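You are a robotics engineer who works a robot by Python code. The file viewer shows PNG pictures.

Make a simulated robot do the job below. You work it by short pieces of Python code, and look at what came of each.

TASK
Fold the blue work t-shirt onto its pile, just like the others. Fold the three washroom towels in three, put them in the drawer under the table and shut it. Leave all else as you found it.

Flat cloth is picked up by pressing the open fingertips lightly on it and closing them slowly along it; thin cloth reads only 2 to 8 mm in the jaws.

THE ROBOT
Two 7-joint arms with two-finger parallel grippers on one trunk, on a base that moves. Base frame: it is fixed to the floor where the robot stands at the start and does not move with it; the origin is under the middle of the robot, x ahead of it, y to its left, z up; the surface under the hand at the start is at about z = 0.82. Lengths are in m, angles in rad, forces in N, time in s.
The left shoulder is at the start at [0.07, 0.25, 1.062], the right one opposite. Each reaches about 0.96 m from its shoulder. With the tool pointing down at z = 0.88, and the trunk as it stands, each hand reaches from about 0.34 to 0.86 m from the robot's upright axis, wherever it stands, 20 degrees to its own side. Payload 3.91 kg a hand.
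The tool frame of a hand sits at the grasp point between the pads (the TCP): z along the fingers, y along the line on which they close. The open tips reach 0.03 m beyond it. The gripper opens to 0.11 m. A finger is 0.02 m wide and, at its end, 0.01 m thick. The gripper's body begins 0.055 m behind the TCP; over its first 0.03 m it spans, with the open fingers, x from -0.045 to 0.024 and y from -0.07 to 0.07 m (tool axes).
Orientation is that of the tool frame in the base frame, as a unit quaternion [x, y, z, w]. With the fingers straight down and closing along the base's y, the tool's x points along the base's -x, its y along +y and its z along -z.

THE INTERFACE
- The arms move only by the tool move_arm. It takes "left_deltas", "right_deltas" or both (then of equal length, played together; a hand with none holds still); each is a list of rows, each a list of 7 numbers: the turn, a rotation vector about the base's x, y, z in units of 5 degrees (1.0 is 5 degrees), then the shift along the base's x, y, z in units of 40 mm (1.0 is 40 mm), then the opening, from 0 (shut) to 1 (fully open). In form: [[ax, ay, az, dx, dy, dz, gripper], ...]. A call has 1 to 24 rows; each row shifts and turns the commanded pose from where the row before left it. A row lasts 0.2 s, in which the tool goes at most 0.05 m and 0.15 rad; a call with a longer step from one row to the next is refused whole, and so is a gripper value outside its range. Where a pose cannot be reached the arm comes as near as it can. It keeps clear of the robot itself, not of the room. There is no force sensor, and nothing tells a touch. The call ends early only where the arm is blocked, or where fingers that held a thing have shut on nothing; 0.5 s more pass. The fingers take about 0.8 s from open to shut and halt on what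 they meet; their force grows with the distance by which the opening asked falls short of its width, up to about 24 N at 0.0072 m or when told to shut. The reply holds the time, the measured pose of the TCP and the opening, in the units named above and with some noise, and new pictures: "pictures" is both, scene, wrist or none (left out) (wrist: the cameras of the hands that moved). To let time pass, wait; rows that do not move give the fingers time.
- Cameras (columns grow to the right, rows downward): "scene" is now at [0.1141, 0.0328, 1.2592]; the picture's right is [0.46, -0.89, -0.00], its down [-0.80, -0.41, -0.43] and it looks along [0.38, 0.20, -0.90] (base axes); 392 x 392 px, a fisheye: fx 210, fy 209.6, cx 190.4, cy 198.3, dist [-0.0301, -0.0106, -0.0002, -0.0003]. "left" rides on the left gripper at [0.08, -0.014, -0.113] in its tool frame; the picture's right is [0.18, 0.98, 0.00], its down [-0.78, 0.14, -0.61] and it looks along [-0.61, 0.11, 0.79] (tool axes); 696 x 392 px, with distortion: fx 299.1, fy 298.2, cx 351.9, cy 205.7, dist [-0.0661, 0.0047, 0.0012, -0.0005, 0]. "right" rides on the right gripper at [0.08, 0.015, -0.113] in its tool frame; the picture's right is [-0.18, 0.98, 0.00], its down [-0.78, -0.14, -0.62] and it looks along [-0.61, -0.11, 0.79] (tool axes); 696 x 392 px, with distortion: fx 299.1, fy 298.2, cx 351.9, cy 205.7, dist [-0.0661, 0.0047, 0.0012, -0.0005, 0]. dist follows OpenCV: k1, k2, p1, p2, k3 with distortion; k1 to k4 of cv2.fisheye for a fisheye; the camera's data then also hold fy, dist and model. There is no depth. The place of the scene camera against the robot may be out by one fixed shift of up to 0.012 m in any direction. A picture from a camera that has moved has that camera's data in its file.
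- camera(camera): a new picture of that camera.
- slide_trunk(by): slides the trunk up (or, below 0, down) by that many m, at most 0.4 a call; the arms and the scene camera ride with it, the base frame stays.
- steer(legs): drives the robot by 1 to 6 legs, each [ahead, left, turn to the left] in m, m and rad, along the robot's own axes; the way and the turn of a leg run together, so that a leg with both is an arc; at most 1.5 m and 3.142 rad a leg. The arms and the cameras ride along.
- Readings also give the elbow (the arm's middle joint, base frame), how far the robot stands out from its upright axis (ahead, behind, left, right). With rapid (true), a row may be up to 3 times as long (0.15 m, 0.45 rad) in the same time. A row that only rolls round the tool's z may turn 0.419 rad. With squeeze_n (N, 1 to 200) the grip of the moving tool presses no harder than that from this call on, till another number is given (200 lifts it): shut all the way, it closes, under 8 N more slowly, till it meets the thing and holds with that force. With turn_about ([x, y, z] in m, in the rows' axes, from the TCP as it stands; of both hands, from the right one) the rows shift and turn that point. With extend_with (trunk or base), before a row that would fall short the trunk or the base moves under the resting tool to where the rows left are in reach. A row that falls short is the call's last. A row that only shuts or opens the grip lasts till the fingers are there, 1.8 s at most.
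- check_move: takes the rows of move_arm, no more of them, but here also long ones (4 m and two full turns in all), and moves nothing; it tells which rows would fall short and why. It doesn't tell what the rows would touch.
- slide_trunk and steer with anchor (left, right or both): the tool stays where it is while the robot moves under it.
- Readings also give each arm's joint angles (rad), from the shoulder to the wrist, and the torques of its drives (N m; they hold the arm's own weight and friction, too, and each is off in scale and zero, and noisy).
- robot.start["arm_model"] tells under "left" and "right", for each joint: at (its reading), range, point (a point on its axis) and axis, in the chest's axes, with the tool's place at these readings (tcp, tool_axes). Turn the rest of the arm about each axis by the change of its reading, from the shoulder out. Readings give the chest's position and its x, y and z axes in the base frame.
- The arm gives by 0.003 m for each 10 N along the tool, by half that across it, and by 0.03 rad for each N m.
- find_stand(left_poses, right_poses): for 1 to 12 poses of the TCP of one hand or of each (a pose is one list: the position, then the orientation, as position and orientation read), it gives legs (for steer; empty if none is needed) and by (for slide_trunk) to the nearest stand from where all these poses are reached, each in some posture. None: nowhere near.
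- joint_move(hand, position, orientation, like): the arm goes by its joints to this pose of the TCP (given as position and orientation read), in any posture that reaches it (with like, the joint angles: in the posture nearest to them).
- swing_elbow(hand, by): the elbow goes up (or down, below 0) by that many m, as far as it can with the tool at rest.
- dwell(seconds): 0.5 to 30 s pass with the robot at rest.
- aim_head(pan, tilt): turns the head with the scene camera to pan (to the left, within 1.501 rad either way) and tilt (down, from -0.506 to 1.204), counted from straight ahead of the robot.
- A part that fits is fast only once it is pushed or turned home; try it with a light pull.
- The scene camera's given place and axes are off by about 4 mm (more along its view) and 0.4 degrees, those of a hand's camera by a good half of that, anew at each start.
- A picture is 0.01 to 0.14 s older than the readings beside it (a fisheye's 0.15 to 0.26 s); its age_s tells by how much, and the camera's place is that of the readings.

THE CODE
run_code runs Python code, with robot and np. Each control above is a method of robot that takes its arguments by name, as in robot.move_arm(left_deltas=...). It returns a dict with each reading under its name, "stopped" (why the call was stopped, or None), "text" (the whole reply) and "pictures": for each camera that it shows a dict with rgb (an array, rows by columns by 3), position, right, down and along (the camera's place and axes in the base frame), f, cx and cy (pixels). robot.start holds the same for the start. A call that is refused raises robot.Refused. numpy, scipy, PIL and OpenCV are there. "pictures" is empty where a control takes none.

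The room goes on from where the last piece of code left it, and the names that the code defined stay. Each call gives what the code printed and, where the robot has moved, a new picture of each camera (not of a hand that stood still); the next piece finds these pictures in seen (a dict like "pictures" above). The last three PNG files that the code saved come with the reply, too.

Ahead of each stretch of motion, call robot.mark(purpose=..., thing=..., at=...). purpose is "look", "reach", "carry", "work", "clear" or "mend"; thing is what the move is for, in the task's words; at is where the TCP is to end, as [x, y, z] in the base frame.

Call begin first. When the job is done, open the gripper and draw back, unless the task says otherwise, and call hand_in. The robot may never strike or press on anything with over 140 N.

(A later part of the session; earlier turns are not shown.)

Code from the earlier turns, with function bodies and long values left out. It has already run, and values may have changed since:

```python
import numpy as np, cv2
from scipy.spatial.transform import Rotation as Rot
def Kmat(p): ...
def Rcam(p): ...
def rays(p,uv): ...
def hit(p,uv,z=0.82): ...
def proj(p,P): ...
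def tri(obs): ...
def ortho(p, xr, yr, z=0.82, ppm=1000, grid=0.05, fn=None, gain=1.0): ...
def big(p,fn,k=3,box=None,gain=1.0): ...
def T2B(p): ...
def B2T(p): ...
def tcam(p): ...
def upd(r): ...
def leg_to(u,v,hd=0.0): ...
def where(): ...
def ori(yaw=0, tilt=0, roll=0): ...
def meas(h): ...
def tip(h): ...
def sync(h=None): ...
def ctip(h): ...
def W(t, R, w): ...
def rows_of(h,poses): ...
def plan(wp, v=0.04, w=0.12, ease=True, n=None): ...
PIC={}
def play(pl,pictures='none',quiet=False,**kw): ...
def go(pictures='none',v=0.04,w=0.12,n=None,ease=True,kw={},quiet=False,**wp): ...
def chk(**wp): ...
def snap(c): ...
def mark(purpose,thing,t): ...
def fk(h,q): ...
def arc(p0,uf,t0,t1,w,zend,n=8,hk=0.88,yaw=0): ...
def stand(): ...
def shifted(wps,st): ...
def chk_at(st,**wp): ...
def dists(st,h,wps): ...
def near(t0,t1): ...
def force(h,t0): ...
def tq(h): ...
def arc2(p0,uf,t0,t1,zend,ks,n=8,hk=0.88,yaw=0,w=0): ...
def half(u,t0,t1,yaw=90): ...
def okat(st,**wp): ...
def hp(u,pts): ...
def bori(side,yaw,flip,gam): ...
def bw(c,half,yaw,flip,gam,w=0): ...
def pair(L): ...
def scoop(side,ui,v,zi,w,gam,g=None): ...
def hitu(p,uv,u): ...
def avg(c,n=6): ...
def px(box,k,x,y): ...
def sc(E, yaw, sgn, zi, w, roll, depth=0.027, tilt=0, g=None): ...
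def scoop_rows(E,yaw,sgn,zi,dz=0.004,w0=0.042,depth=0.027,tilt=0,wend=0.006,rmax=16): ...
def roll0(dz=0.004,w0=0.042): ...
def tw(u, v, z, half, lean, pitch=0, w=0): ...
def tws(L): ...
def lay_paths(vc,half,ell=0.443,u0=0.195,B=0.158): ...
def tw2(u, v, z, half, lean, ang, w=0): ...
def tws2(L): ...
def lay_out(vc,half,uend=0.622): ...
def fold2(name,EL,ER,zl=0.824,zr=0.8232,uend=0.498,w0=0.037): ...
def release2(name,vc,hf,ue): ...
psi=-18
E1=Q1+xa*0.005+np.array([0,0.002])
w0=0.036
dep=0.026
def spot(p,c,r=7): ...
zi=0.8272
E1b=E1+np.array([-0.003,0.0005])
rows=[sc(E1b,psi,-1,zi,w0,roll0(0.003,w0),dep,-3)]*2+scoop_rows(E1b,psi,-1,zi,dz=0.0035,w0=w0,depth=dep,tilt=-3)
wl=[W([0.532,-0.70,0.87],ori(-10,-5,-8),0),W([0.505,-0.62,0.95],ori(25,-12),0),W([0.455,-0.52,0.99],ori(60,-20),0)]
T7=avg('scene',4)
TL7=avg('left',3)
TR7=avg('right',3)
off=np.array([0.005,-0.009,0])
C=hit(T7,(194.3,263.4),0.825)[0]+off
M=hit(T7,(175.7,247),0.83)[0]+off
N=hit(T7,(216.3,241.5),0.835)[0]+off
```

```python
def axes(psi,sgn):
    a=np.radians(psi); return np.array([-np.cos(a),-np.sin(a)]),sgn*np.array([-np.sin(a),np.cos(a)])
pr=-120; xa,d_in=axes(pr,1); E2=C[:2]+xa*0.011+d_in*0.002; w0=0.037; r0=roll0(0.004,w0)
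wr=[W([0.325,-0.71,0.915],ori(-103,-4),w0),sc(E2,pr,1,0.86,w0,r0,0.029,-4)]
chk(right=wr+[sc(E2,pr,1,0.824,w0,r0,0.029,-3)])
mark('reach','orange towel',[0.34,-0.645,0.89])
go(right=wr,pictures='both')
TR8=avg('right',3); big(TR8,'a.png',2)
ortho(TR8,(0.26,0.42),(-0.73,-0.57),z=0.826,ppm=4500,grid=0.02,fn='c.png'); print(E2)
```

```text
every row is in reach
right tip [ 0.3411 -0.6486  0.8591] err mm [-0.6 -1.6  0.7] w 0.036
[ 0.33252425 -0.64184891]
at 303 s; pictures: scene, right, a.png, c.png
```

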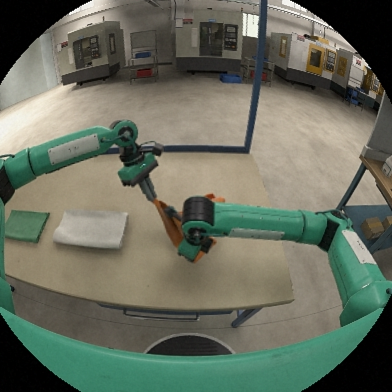

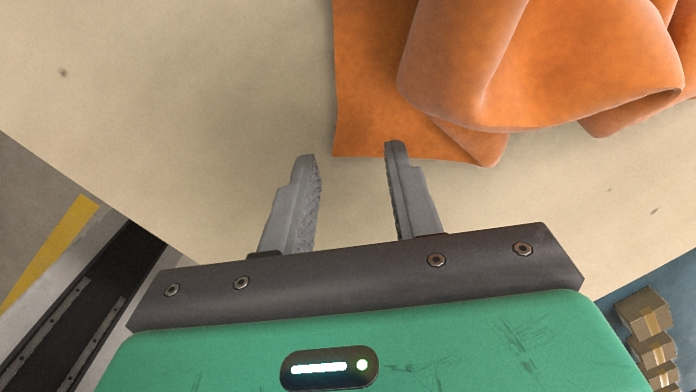

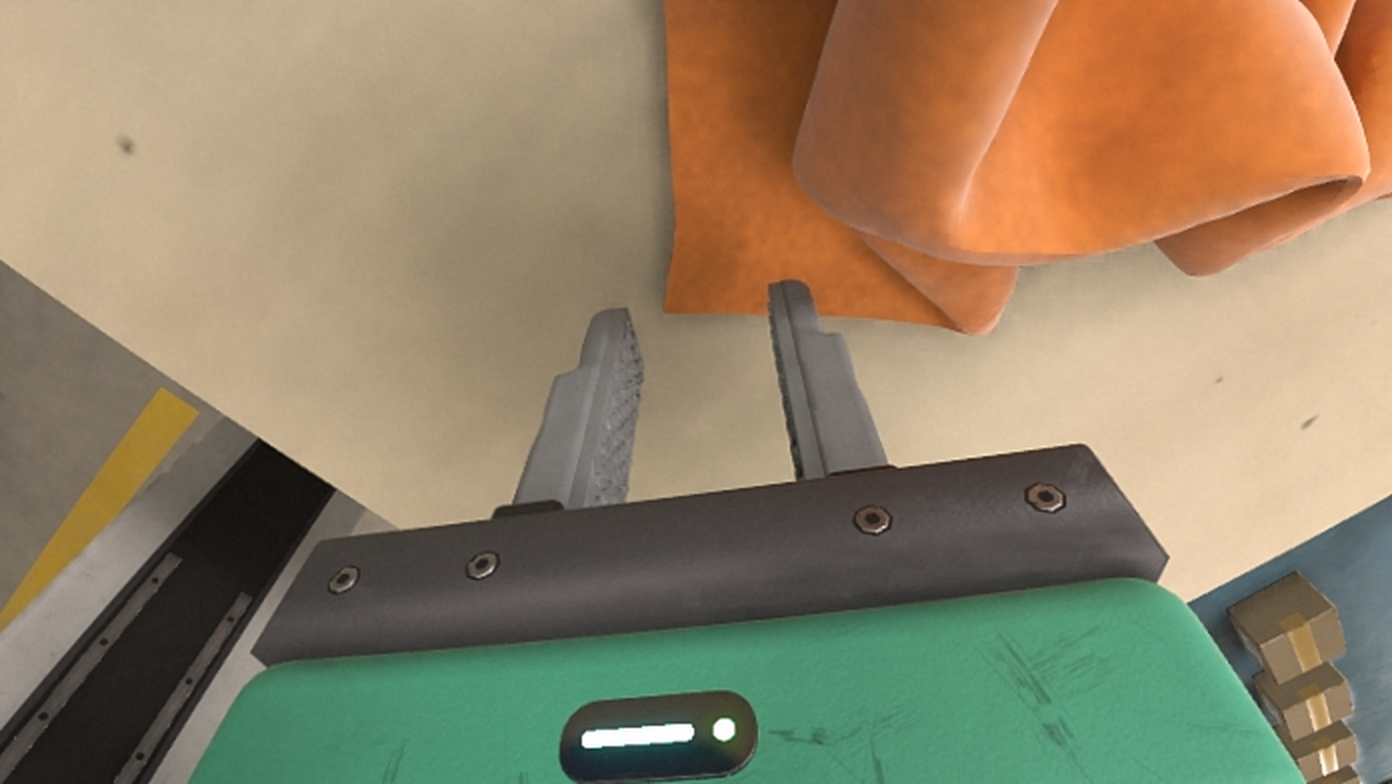

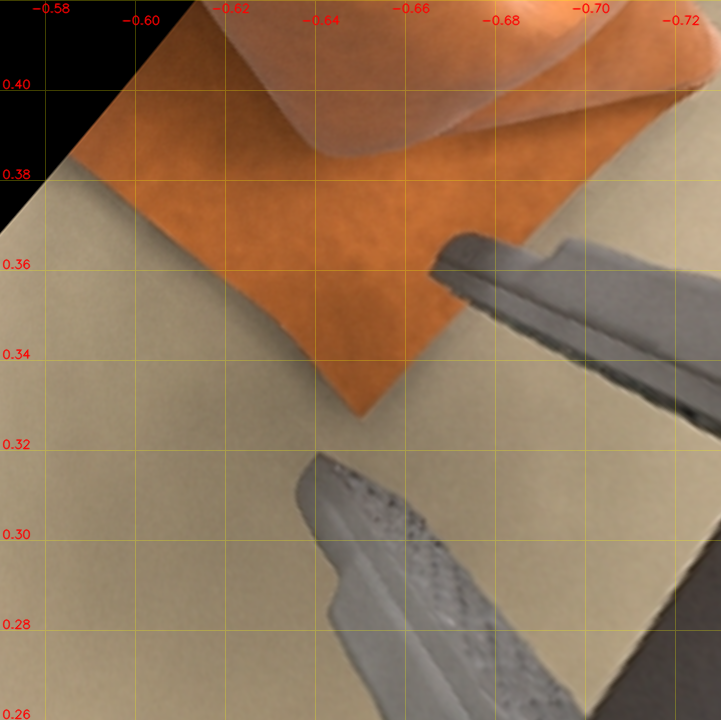

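```python
pr=-124; E2=np.array([0.3375,-0.638]); zr=0.8235
t0=tq('right')
go(right=[sc(E2,pr,1,0.838,w0,r0,0.028,-3),sc(E2,pr,1,zr,w0,r0,0.028,-3)],v=0.015)
print('F',np.round(force('right',t0),1))
dz_err=(tip('right')-ctip('right'))[2]
if dz_err>0.0018:
    mark('work','orange towel',[0.358,-0.652,0.853])
    play({'right':scoop_rows(E2,pr,1,zr,w0=w0,depth=0.028,tilt=-3)},pictures='wrist')
else: snap('right')
big(PIC['right'],'a.png',4,box=(220,40,520,260))
```

```text
right tip [ 0.3446 -0.6447  0.8235] err mm [-0.9 -1.3  1.5] w 0.036
F [1.8 0.3 3.1]
at 304 s; pictures: scene, right, a.png
```

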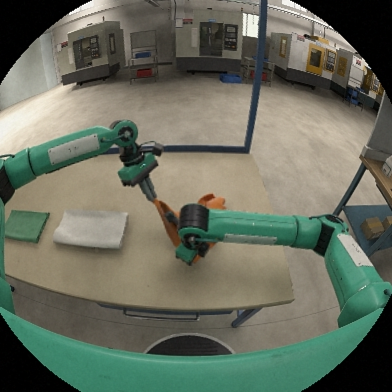

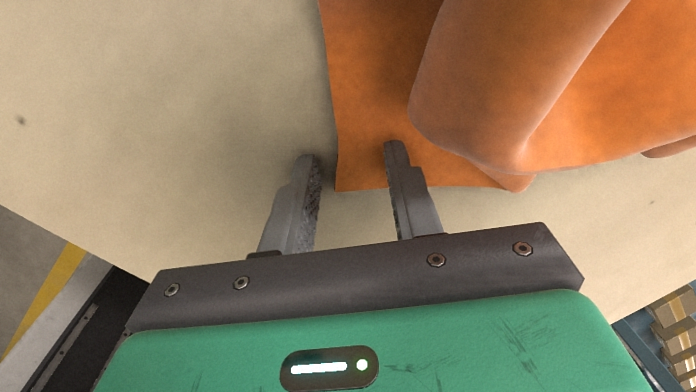

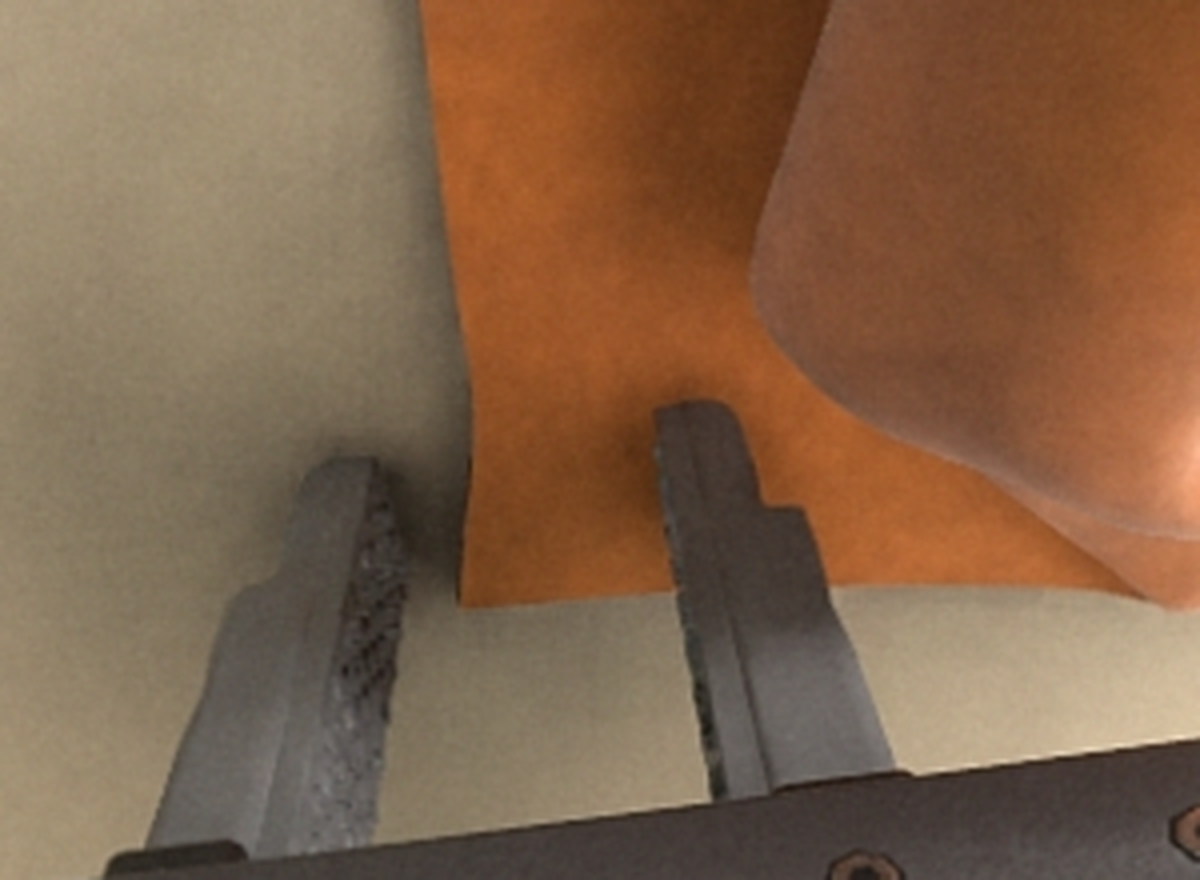

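```python
zr=0.8215
mark('work','orange towel',[0.358,-0.652,0.853])
play({'right':[sc(E2,pr,1,zr,w0,r0,0.028,-3)]+scoop_rows(E2,pr,1,zr,w0=w0,depth=0.028,tilt=-3)},pictures='wrist')
big(PIC['right'],'a.png',4,box=(220,40,520,260))
vc=-0.628
hang=tws([(0.40,vc,1.15,0.118,25,0),(0.36,vc,1.30,0.122,36,0),(0.33,vc,1.40,0.124,40,0)])
wl=[W([0.45,-0.515,1.0],ori(66,-20),0),W([0.43,-0.51,1.06],ori(80,-22),0)]+hang['left']
wr=[W([0.36,-0.66,0.88],ori(-115,-8,8),0),W([0.385,-0.72,1.0],ori(-98,-18),0)]+hang['right']
chk(left=wl+tws(lay_out(vc,0.125))['left'],right=wr+tws(lay_out(vc,0.125))['right'])
```

```text
right tip [ 0.3553 -0.6513  0.824 ] err mm [-2.9  0.5  3.2] w 0.0036
every row is in reach
at 306 s; pictures: scene, right, a.png
```

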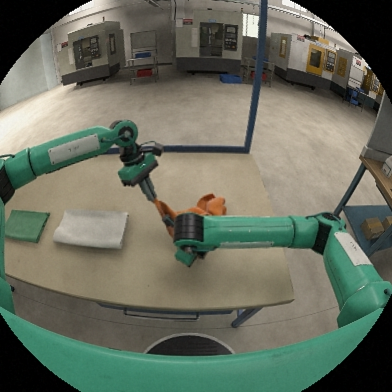

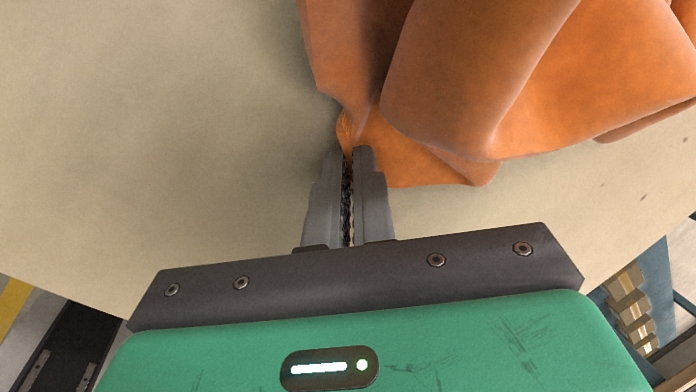

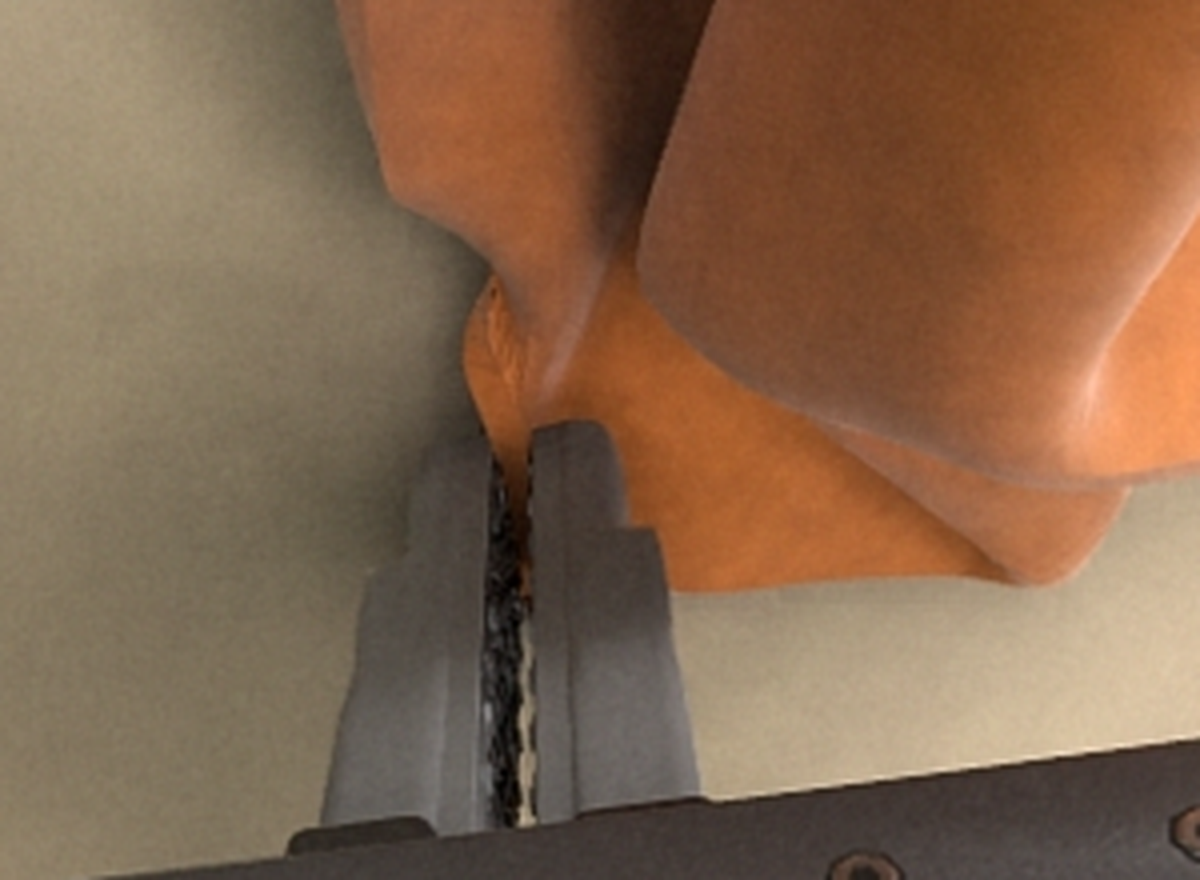

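```python
mark('work','orange towel',[0.33,vc+0.124,1.42])
go(left=wl,right=wr,v=0.04,pictures='both')
T9=avg('scene',3); big(T9,'a.png',2.5,gain=1.1); where()
```

```text
left tip [ 0.3303 -0.5053  1.3993] err mm [ 0.4 -1.2 -0.8] w 0.0034
right tip [ 0.3296 -0.7529  1.3993] err mm [-0.5 -0.8 -0.6] w 0.0027
base T [-0.128 -0.628] 0.004 chest z 1.224 t 310.4
left [ 0.3304 -0.4859  1.4222] w 0.0034 z [-0.   -0.65 -0.76] y [-1.  0.  0.] q [ 2.09  0.85 -1.29  1.77 -0.74  1.47 -0.38] elb [ 0.18 -0.09  1.37]
right [ 0.3295 -0.7721  1.4224] w 0.0027 z [ 0.    0.64 -0.77] y [ 1. -0.  0.] q [ 1.73  0.69 -0.76  1.78 -0.99  1.73 -0.16] elb [ 0.25 -1.12  1.29]
at 312 s; pictures: scene, right, left, a.png
```

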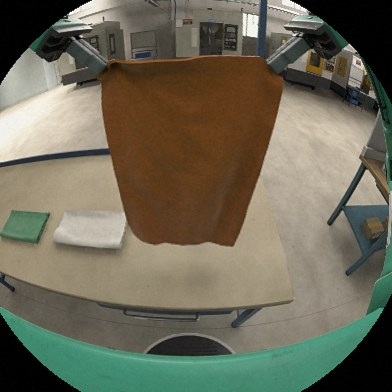

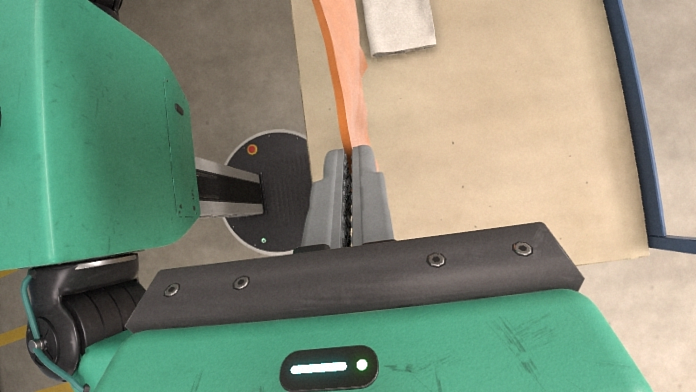

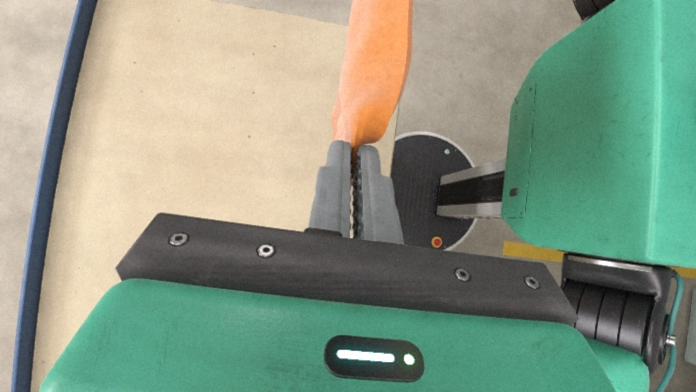

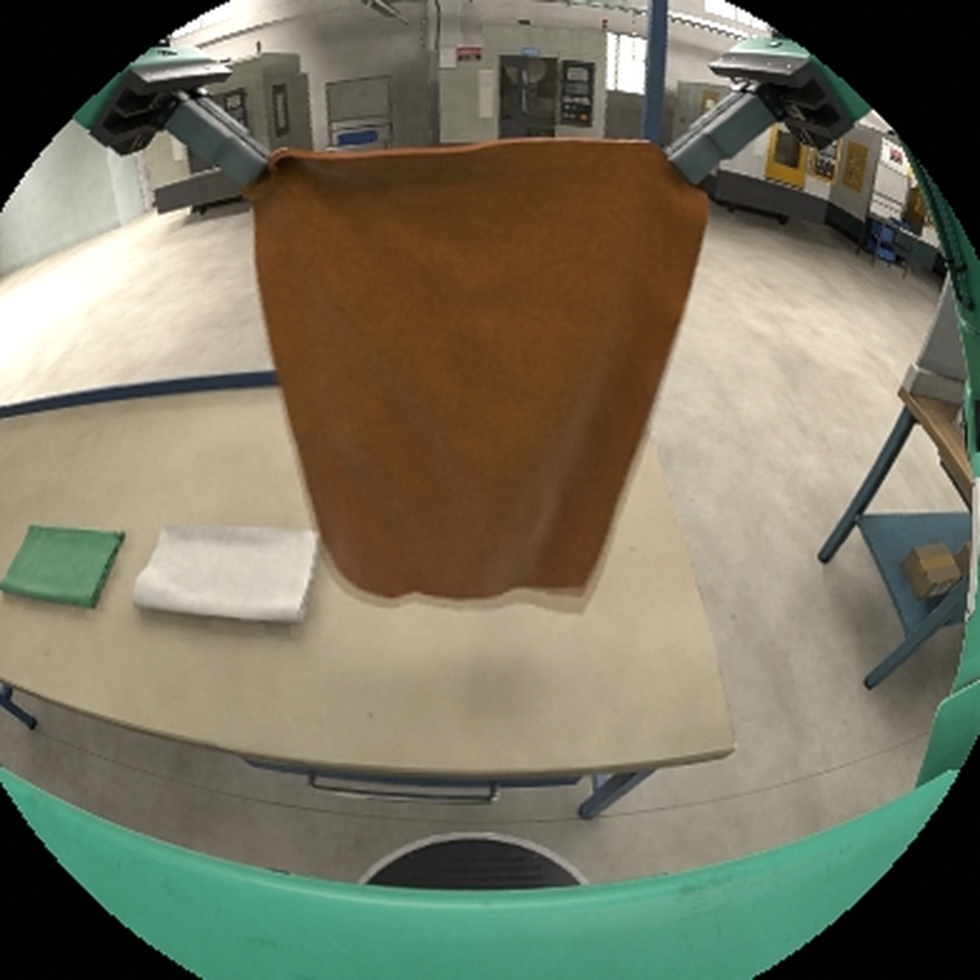

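```python
import time
time.sleep(1.0)
T9=avg('scene',3); big(T9,'a.png',5,box=(90,40,300,260),gain=1.5)
print(np.round(hitu(T9,[(103,70),(283,80),(130,226),(150,240),(235,237)],0.33),3))
```

```text
[[ 0.33  -0.495  1.402]
 [ 0.33  -0.772  1.387]
 [ 0.33  -0.471  1.016]
 [ 0.33  -0.515  0.951]
 [ 0.33  -0.752  0.968]]
at 315 s; pictures: a.png
```

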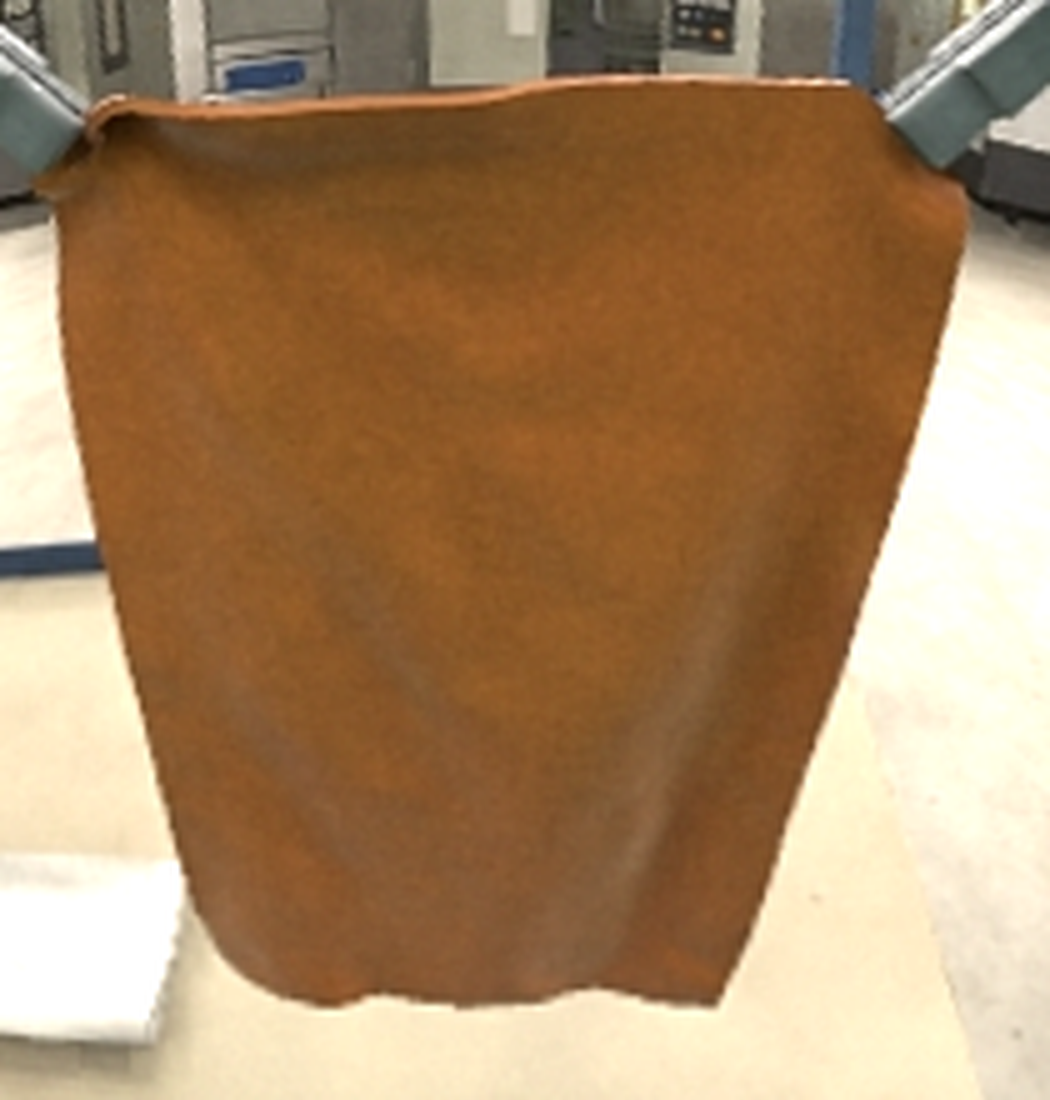

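```python
TL9=avg('left',1);TR9=avg('right',1); T9b=snap('scene')
big(TL9,'a.png',5,box=(280,0,460,170));big(TR9,'b.png',5,box=(280,0,460,170));big(T9b,'c.png',8,box=(110,180,270,260),gain=1.5)
for P in ([0.33,-0.48,0.93],[0.33,-0.63,0.93],[0.33,-0.775,0.93]):
    print(P,np.round(proj(TL9,P)),np.round(proj(TR9,P)),np.round(proj(T9b,P)))
```

```text
[0.33, -0.48, 0.93] [[324. 214.]] [[359.  75.]] [[140. 243.]]
[0.33, -0.63, 0.93] [[334. 145.]] [[369. 142.]] [[191. 245.]]
[0.33, -0.775, 0.93] [[343.  80.]] [[378. 209.]] [[241. 244.]]
at 315 s; pictures: a.png, b.png, c.png
```

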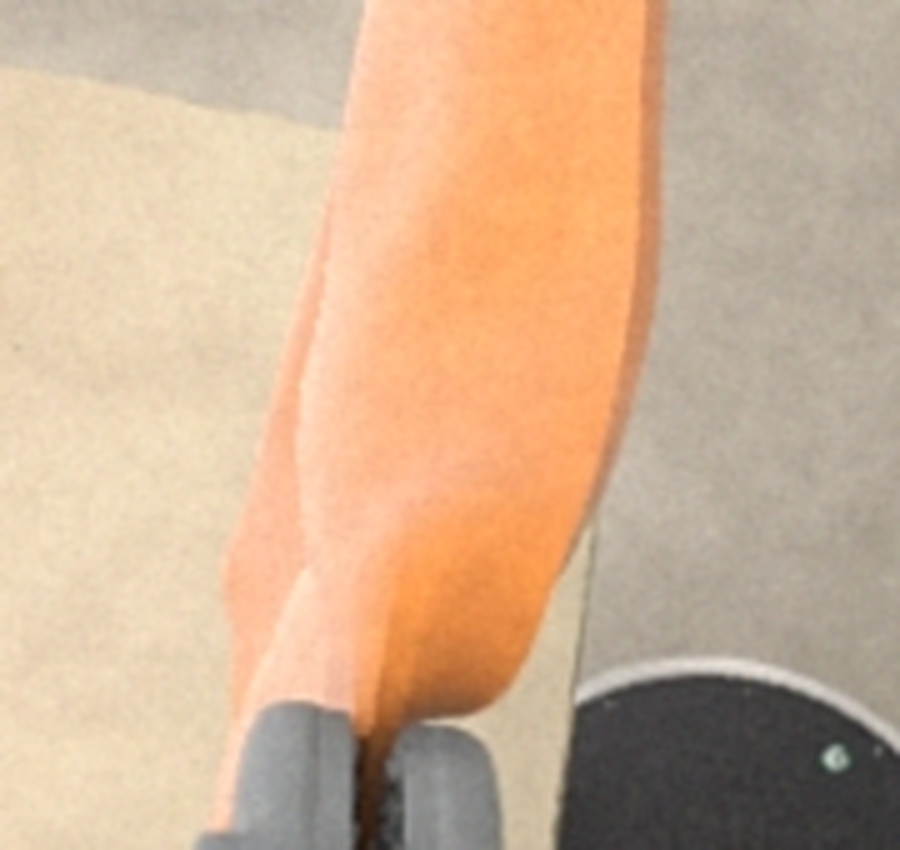

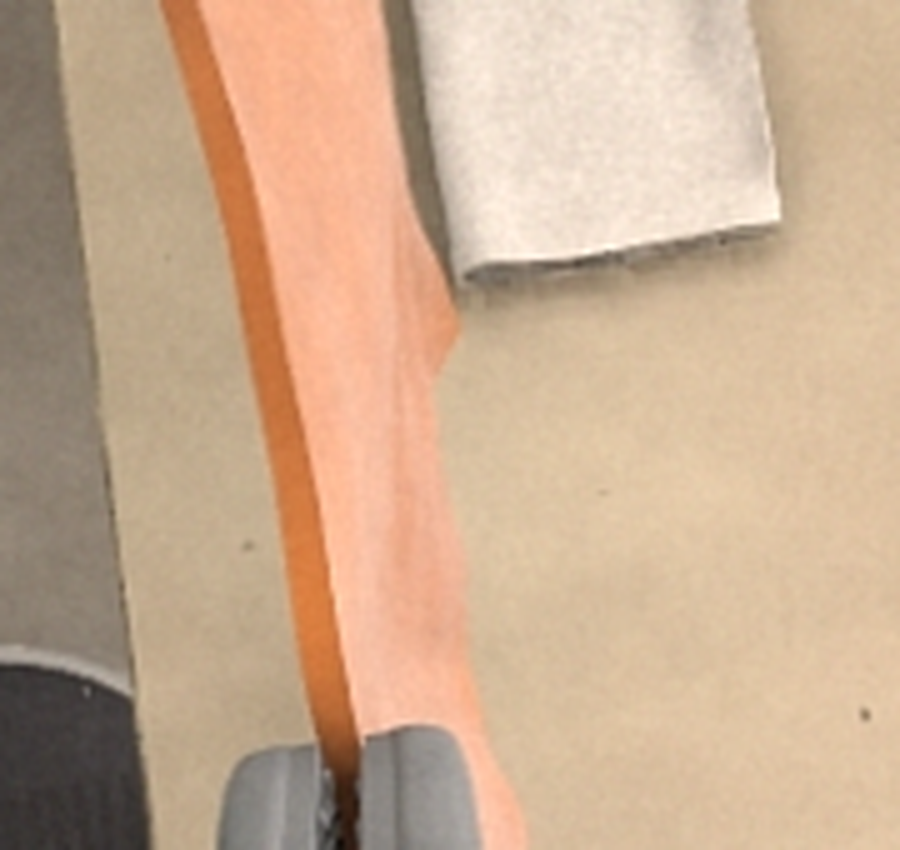

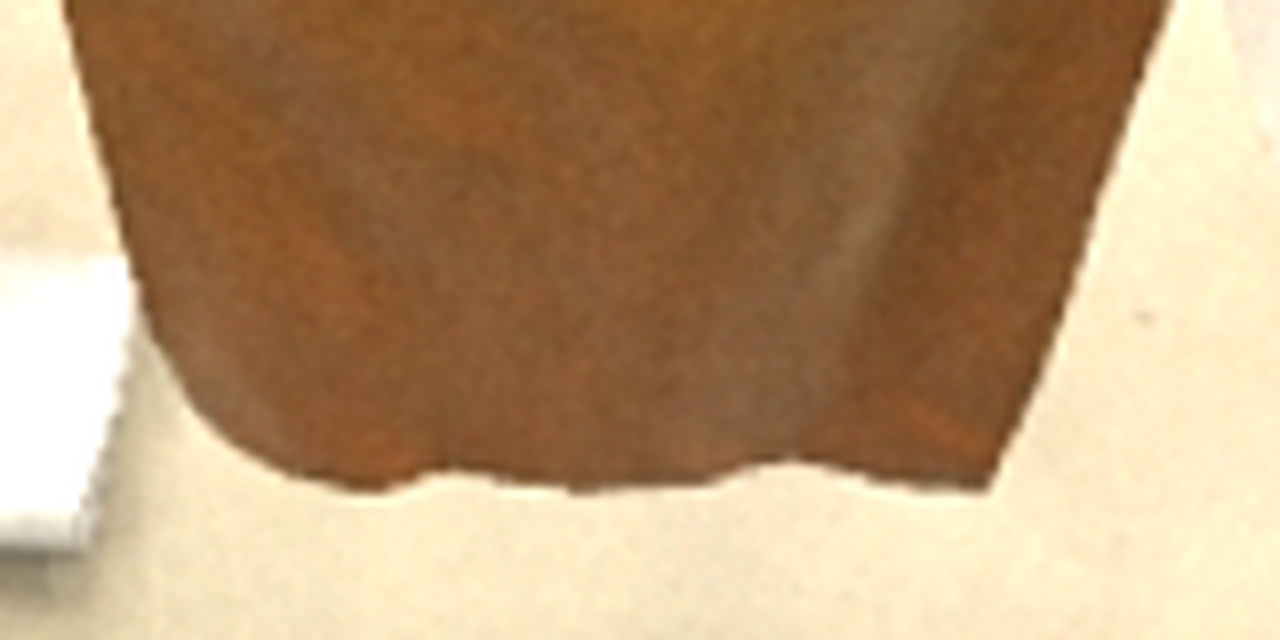

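```python
hf=0.125
L=[(0.235,vc,1.385,hf,40,0),(0.15,vc,1.33,hf,40,0),(0.14,vc,1.255,hf,38,0),(0.215,vc,1.215,hf,36,0),(0.39,vc,1.085,hf,30,-3),(0.55,vc,0.95,hf+0.001,23,-5),(0.622,vc,0.905,hf+0.001,20,-3)]
r=chk(**tws(L))
if 'every row' in r['text']:
    mark('work','orange towel',[0.622,vc+hf,0.93])
    go(**tws(L),v=0.032,pictures='both')
    Sx=avg('scene',3); big(Sx,'a.png',2.5); ortho(Sx,(0.12,0.72),(vc-0.27,vc+0.27),z=0.825,ppm=1600,fn='b.png',gain=1.1)
```

```text
every row is in reach
left tip [ 0.6228 -0.5033  0.9046] err mm [ 0.7 -1.3 -0.5] w 0.0034
right tip [ 0.6213 -0.7553  0.9043] err mm [-0.8 -1.3 -0.7] w 0.0027
at 323 s; pictures: scene, right, left, a.png, b.png
```

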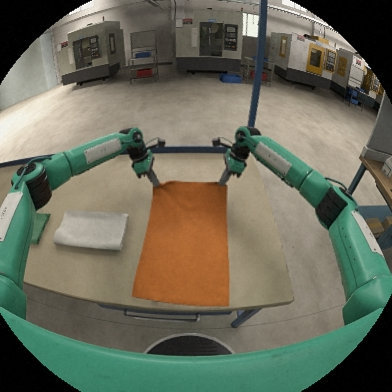

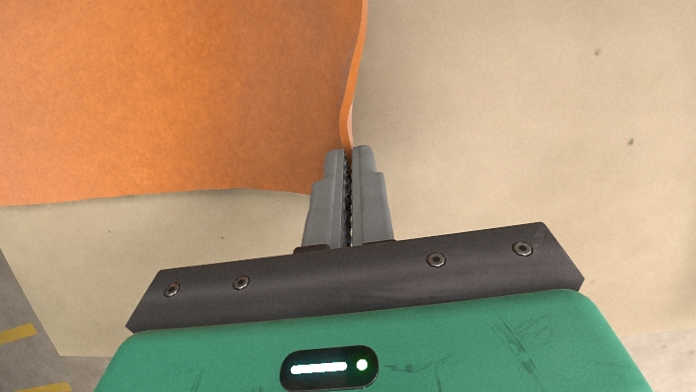

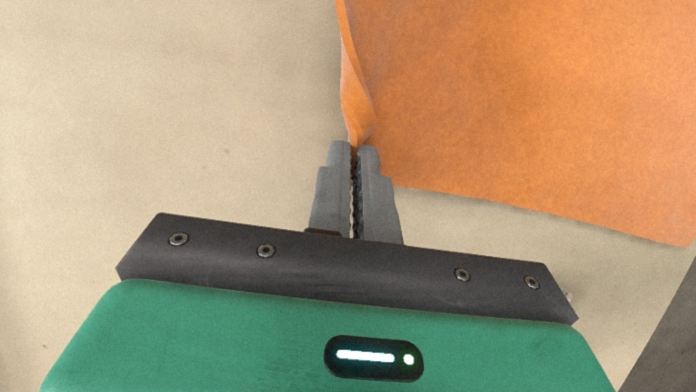

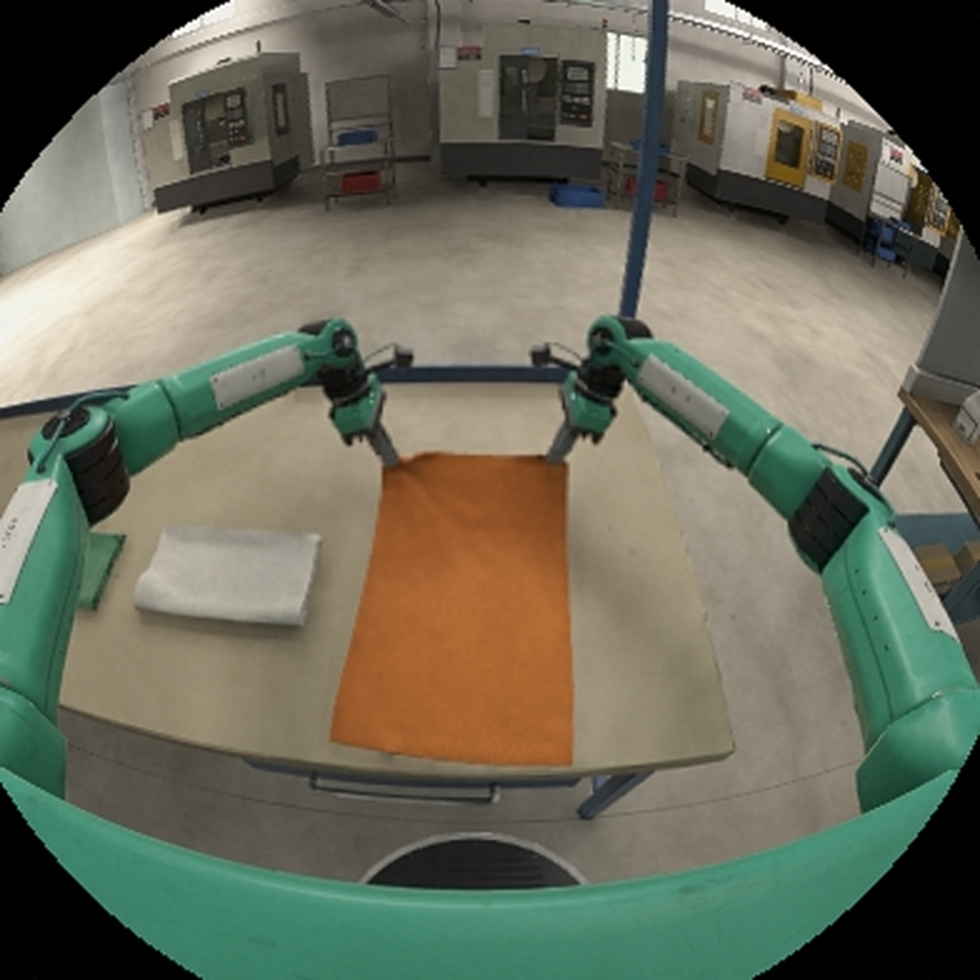

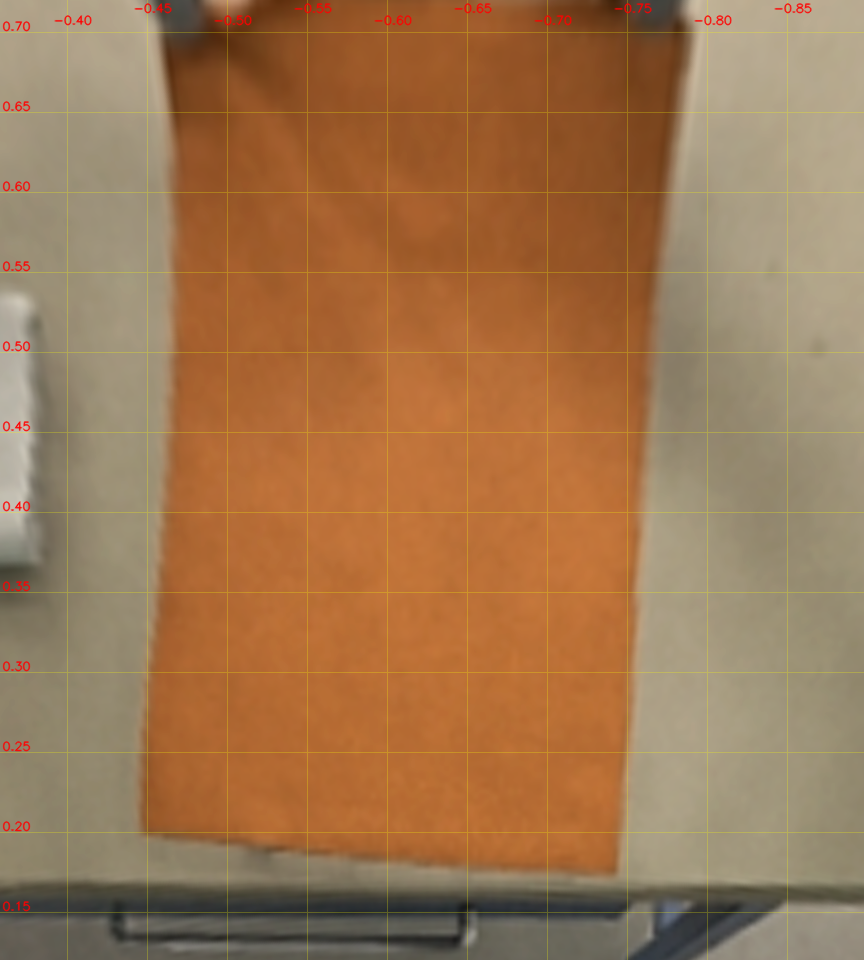

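```python
al=np.radians(-4.2); Aax=np.array([np.cos(al),np.sin(al),0]); Tax=np.array([-np.sin(al),np.cos(al),0]); Ra=Rot.from_euler('z',al)
O=np.array([0.1915,-0.603,0])+Aax*0.022
def tf(L,t0=0.005):
    out=dict(left=[],right=[])
    for a in L:
        sl,sr,z,half,lean,pitch=a[:6]; w=a[6] if len(a)>6 else 0
        P=Ra*Rot.from_euler('y',-pitch,degrees=True)
        out['left'].append(W(O+Aax*sl+Tax*(t0+half)+[0,0,z],P*ori(90,-lean),w))
        out['right'].append(W(O+Aax*sr+Tax*(t0-half)+[0,0,z],P*ori(-90,-lean),w))
    return out
print([np.round([(tip(h)-O)@Aax,(tip(h)-O)@Tax],3) for h in('left','right')])
L1=[(0.422,0.440,0.905,.126,20,-3)]
L2=[(0.382,0.392,0.92,.126,20,3),(0.334,0.330,0.934,.126,20,10),(0.276,0.264,0.899,.126,18,22),(0.224,0.208,0.854,.127,14,30)]
r=chk(**tf(L1+L2))
if 'every row' in r['text']:
    mark('work','orange towel',[0.44,-0.49,0.88])
    go(**tf(L1),n=2,quiet=True)
    go(**tf(L2),v=0.026,pictures='both')
    Sx=avg('scene',3); ortho(Sx,(0.12,0.65),(vc-0.25,vc+0.27),z=0.828,ppm=1700,fn='a.png',gain=1.1)
    ortho(PIC['left'],(0.3,0.6),(vc,vc+0.25),z=0.83,ppm=2500,grid=0.02,fn='b.png')
    ortho(PIC['right'],(0.3,0.6),(vc-0.25,vc),z=0.83,ppm=2500,grid=0.02,fn='c.png')
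```

```text
[array([0.401, 0.131]), array([ 0.418, -0.12 ])]
every row is in reach
left tip [ 0.4461 -0.4902  0.8537] err mm [-0.5 -0.9 -0.3] w 0.0034
right tip [ 0.4108 -0.7423  0.8528] err mm [-1.2 -0.9 -1.2] w 0.0027
at 328 s; pictures: scene, right, left, a.png, b.png, c.png
```

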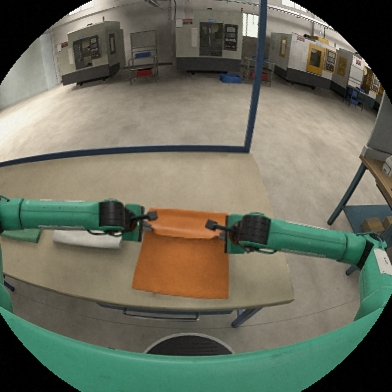

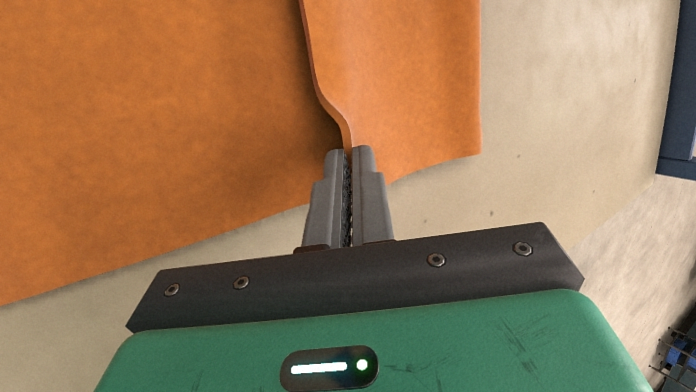

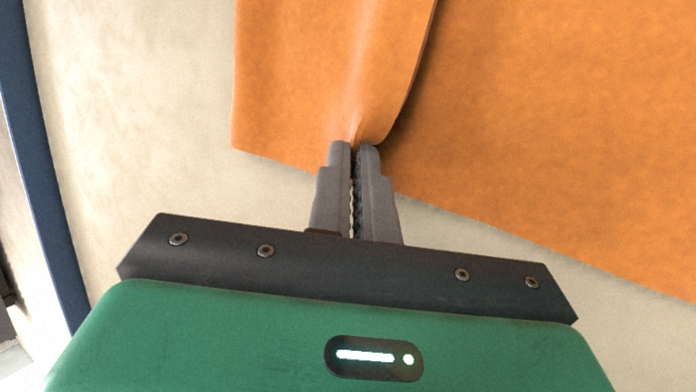

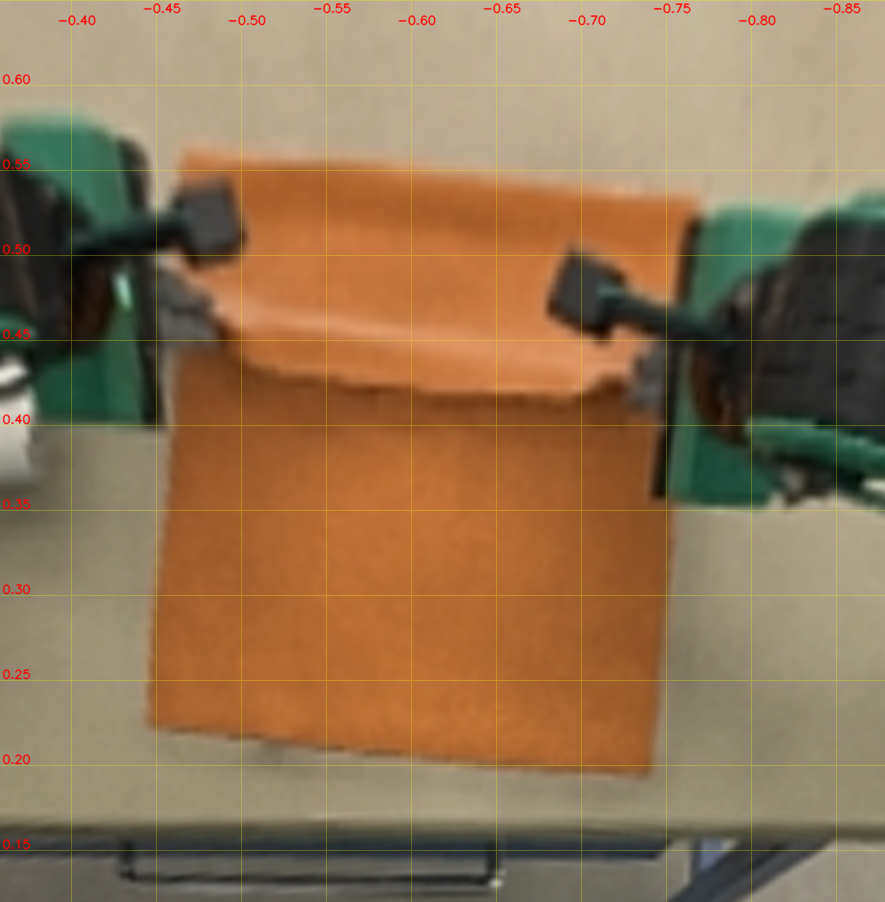

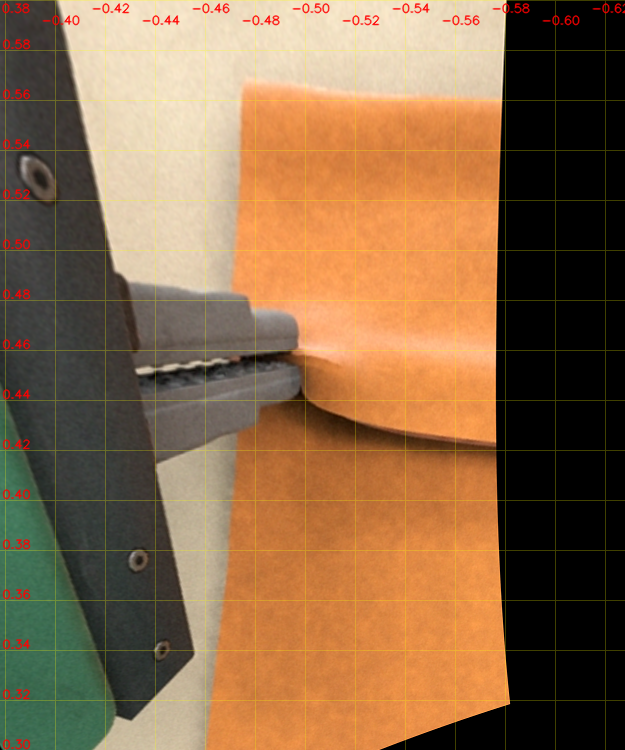

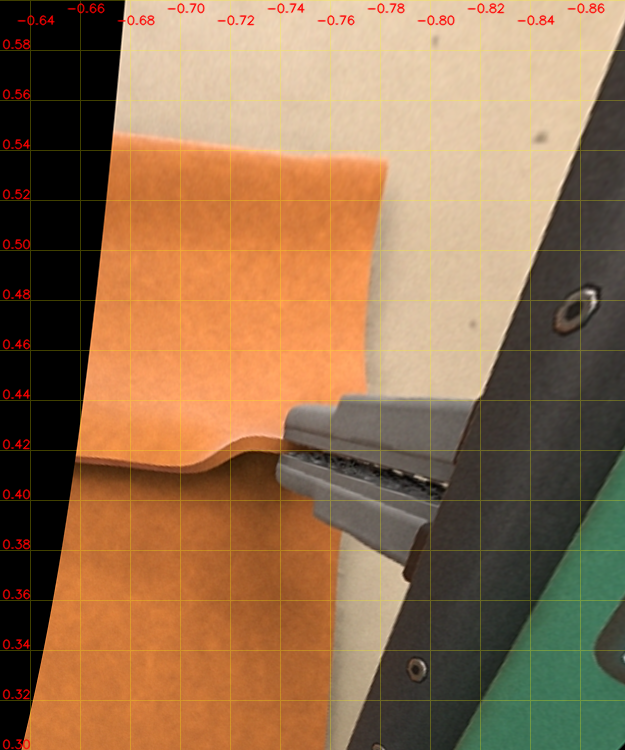

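```python
w0=0.037; r0=roll0(0.004,w0); yl,yr=85.8,-94.2
EL=np.array([0.2255,-0.473]); ER=np.array([0.201,-0.732])
a=tf([(0.224,0.208,0.85,.127,14,30,0.028)])
b=tf([(0.204,0.192,0.842,.127,12,18,0.028),(0.155,0.148,0.837,.127,10,8,0.028),(0.112,0.108,0.872,.128,8,2,0.033)])
b['left'].append(sc(EL,yl,-1,0.86,w0,r0,0.029,-5)); b['right'].append(sc(ER,yr,1,0.86,w0,r0,0.029,-5))
r=chk(left=a['left']+b['left'],right=a['right']+b['right'])
if 'every row' in r['text']:
    mark('work','orange towel',[0.235,-0.473,0.89])
    go(**a,n=1,quiet=True)
    go(**b,v=0.026,pictures='both')
    Sx=avg('scene',3); ortho(Sx,(0.12,0.65),(vc-0.25,vc+0.27),z=0.828,ppm=1700,fn='a.png',gain=1.1)
    ortho(PIC['left'],(0.15,0.5),(-0.58,-0.40),z=0.826,ppm=2800,grid=0.02,fn='b.png')
    ortho(PIC['right'],(0.15,0.5),(-0.81,-0.63),z=0.826,ppm=2800,grid=0.02,fn='c.png')
```

```text
every row is in reach
left tip [ 0.2367 -0.4756  0.8578] err mm [ 0.8 -1.7 -0.6] w 0.0353
right tip [ 0.2099 -0.7336  0.8584] err mm [-1.5 -0.9 -0. ] w 0.0367
at 332 s; pictures: scene, right, left, a.png, b.png, c.png
```

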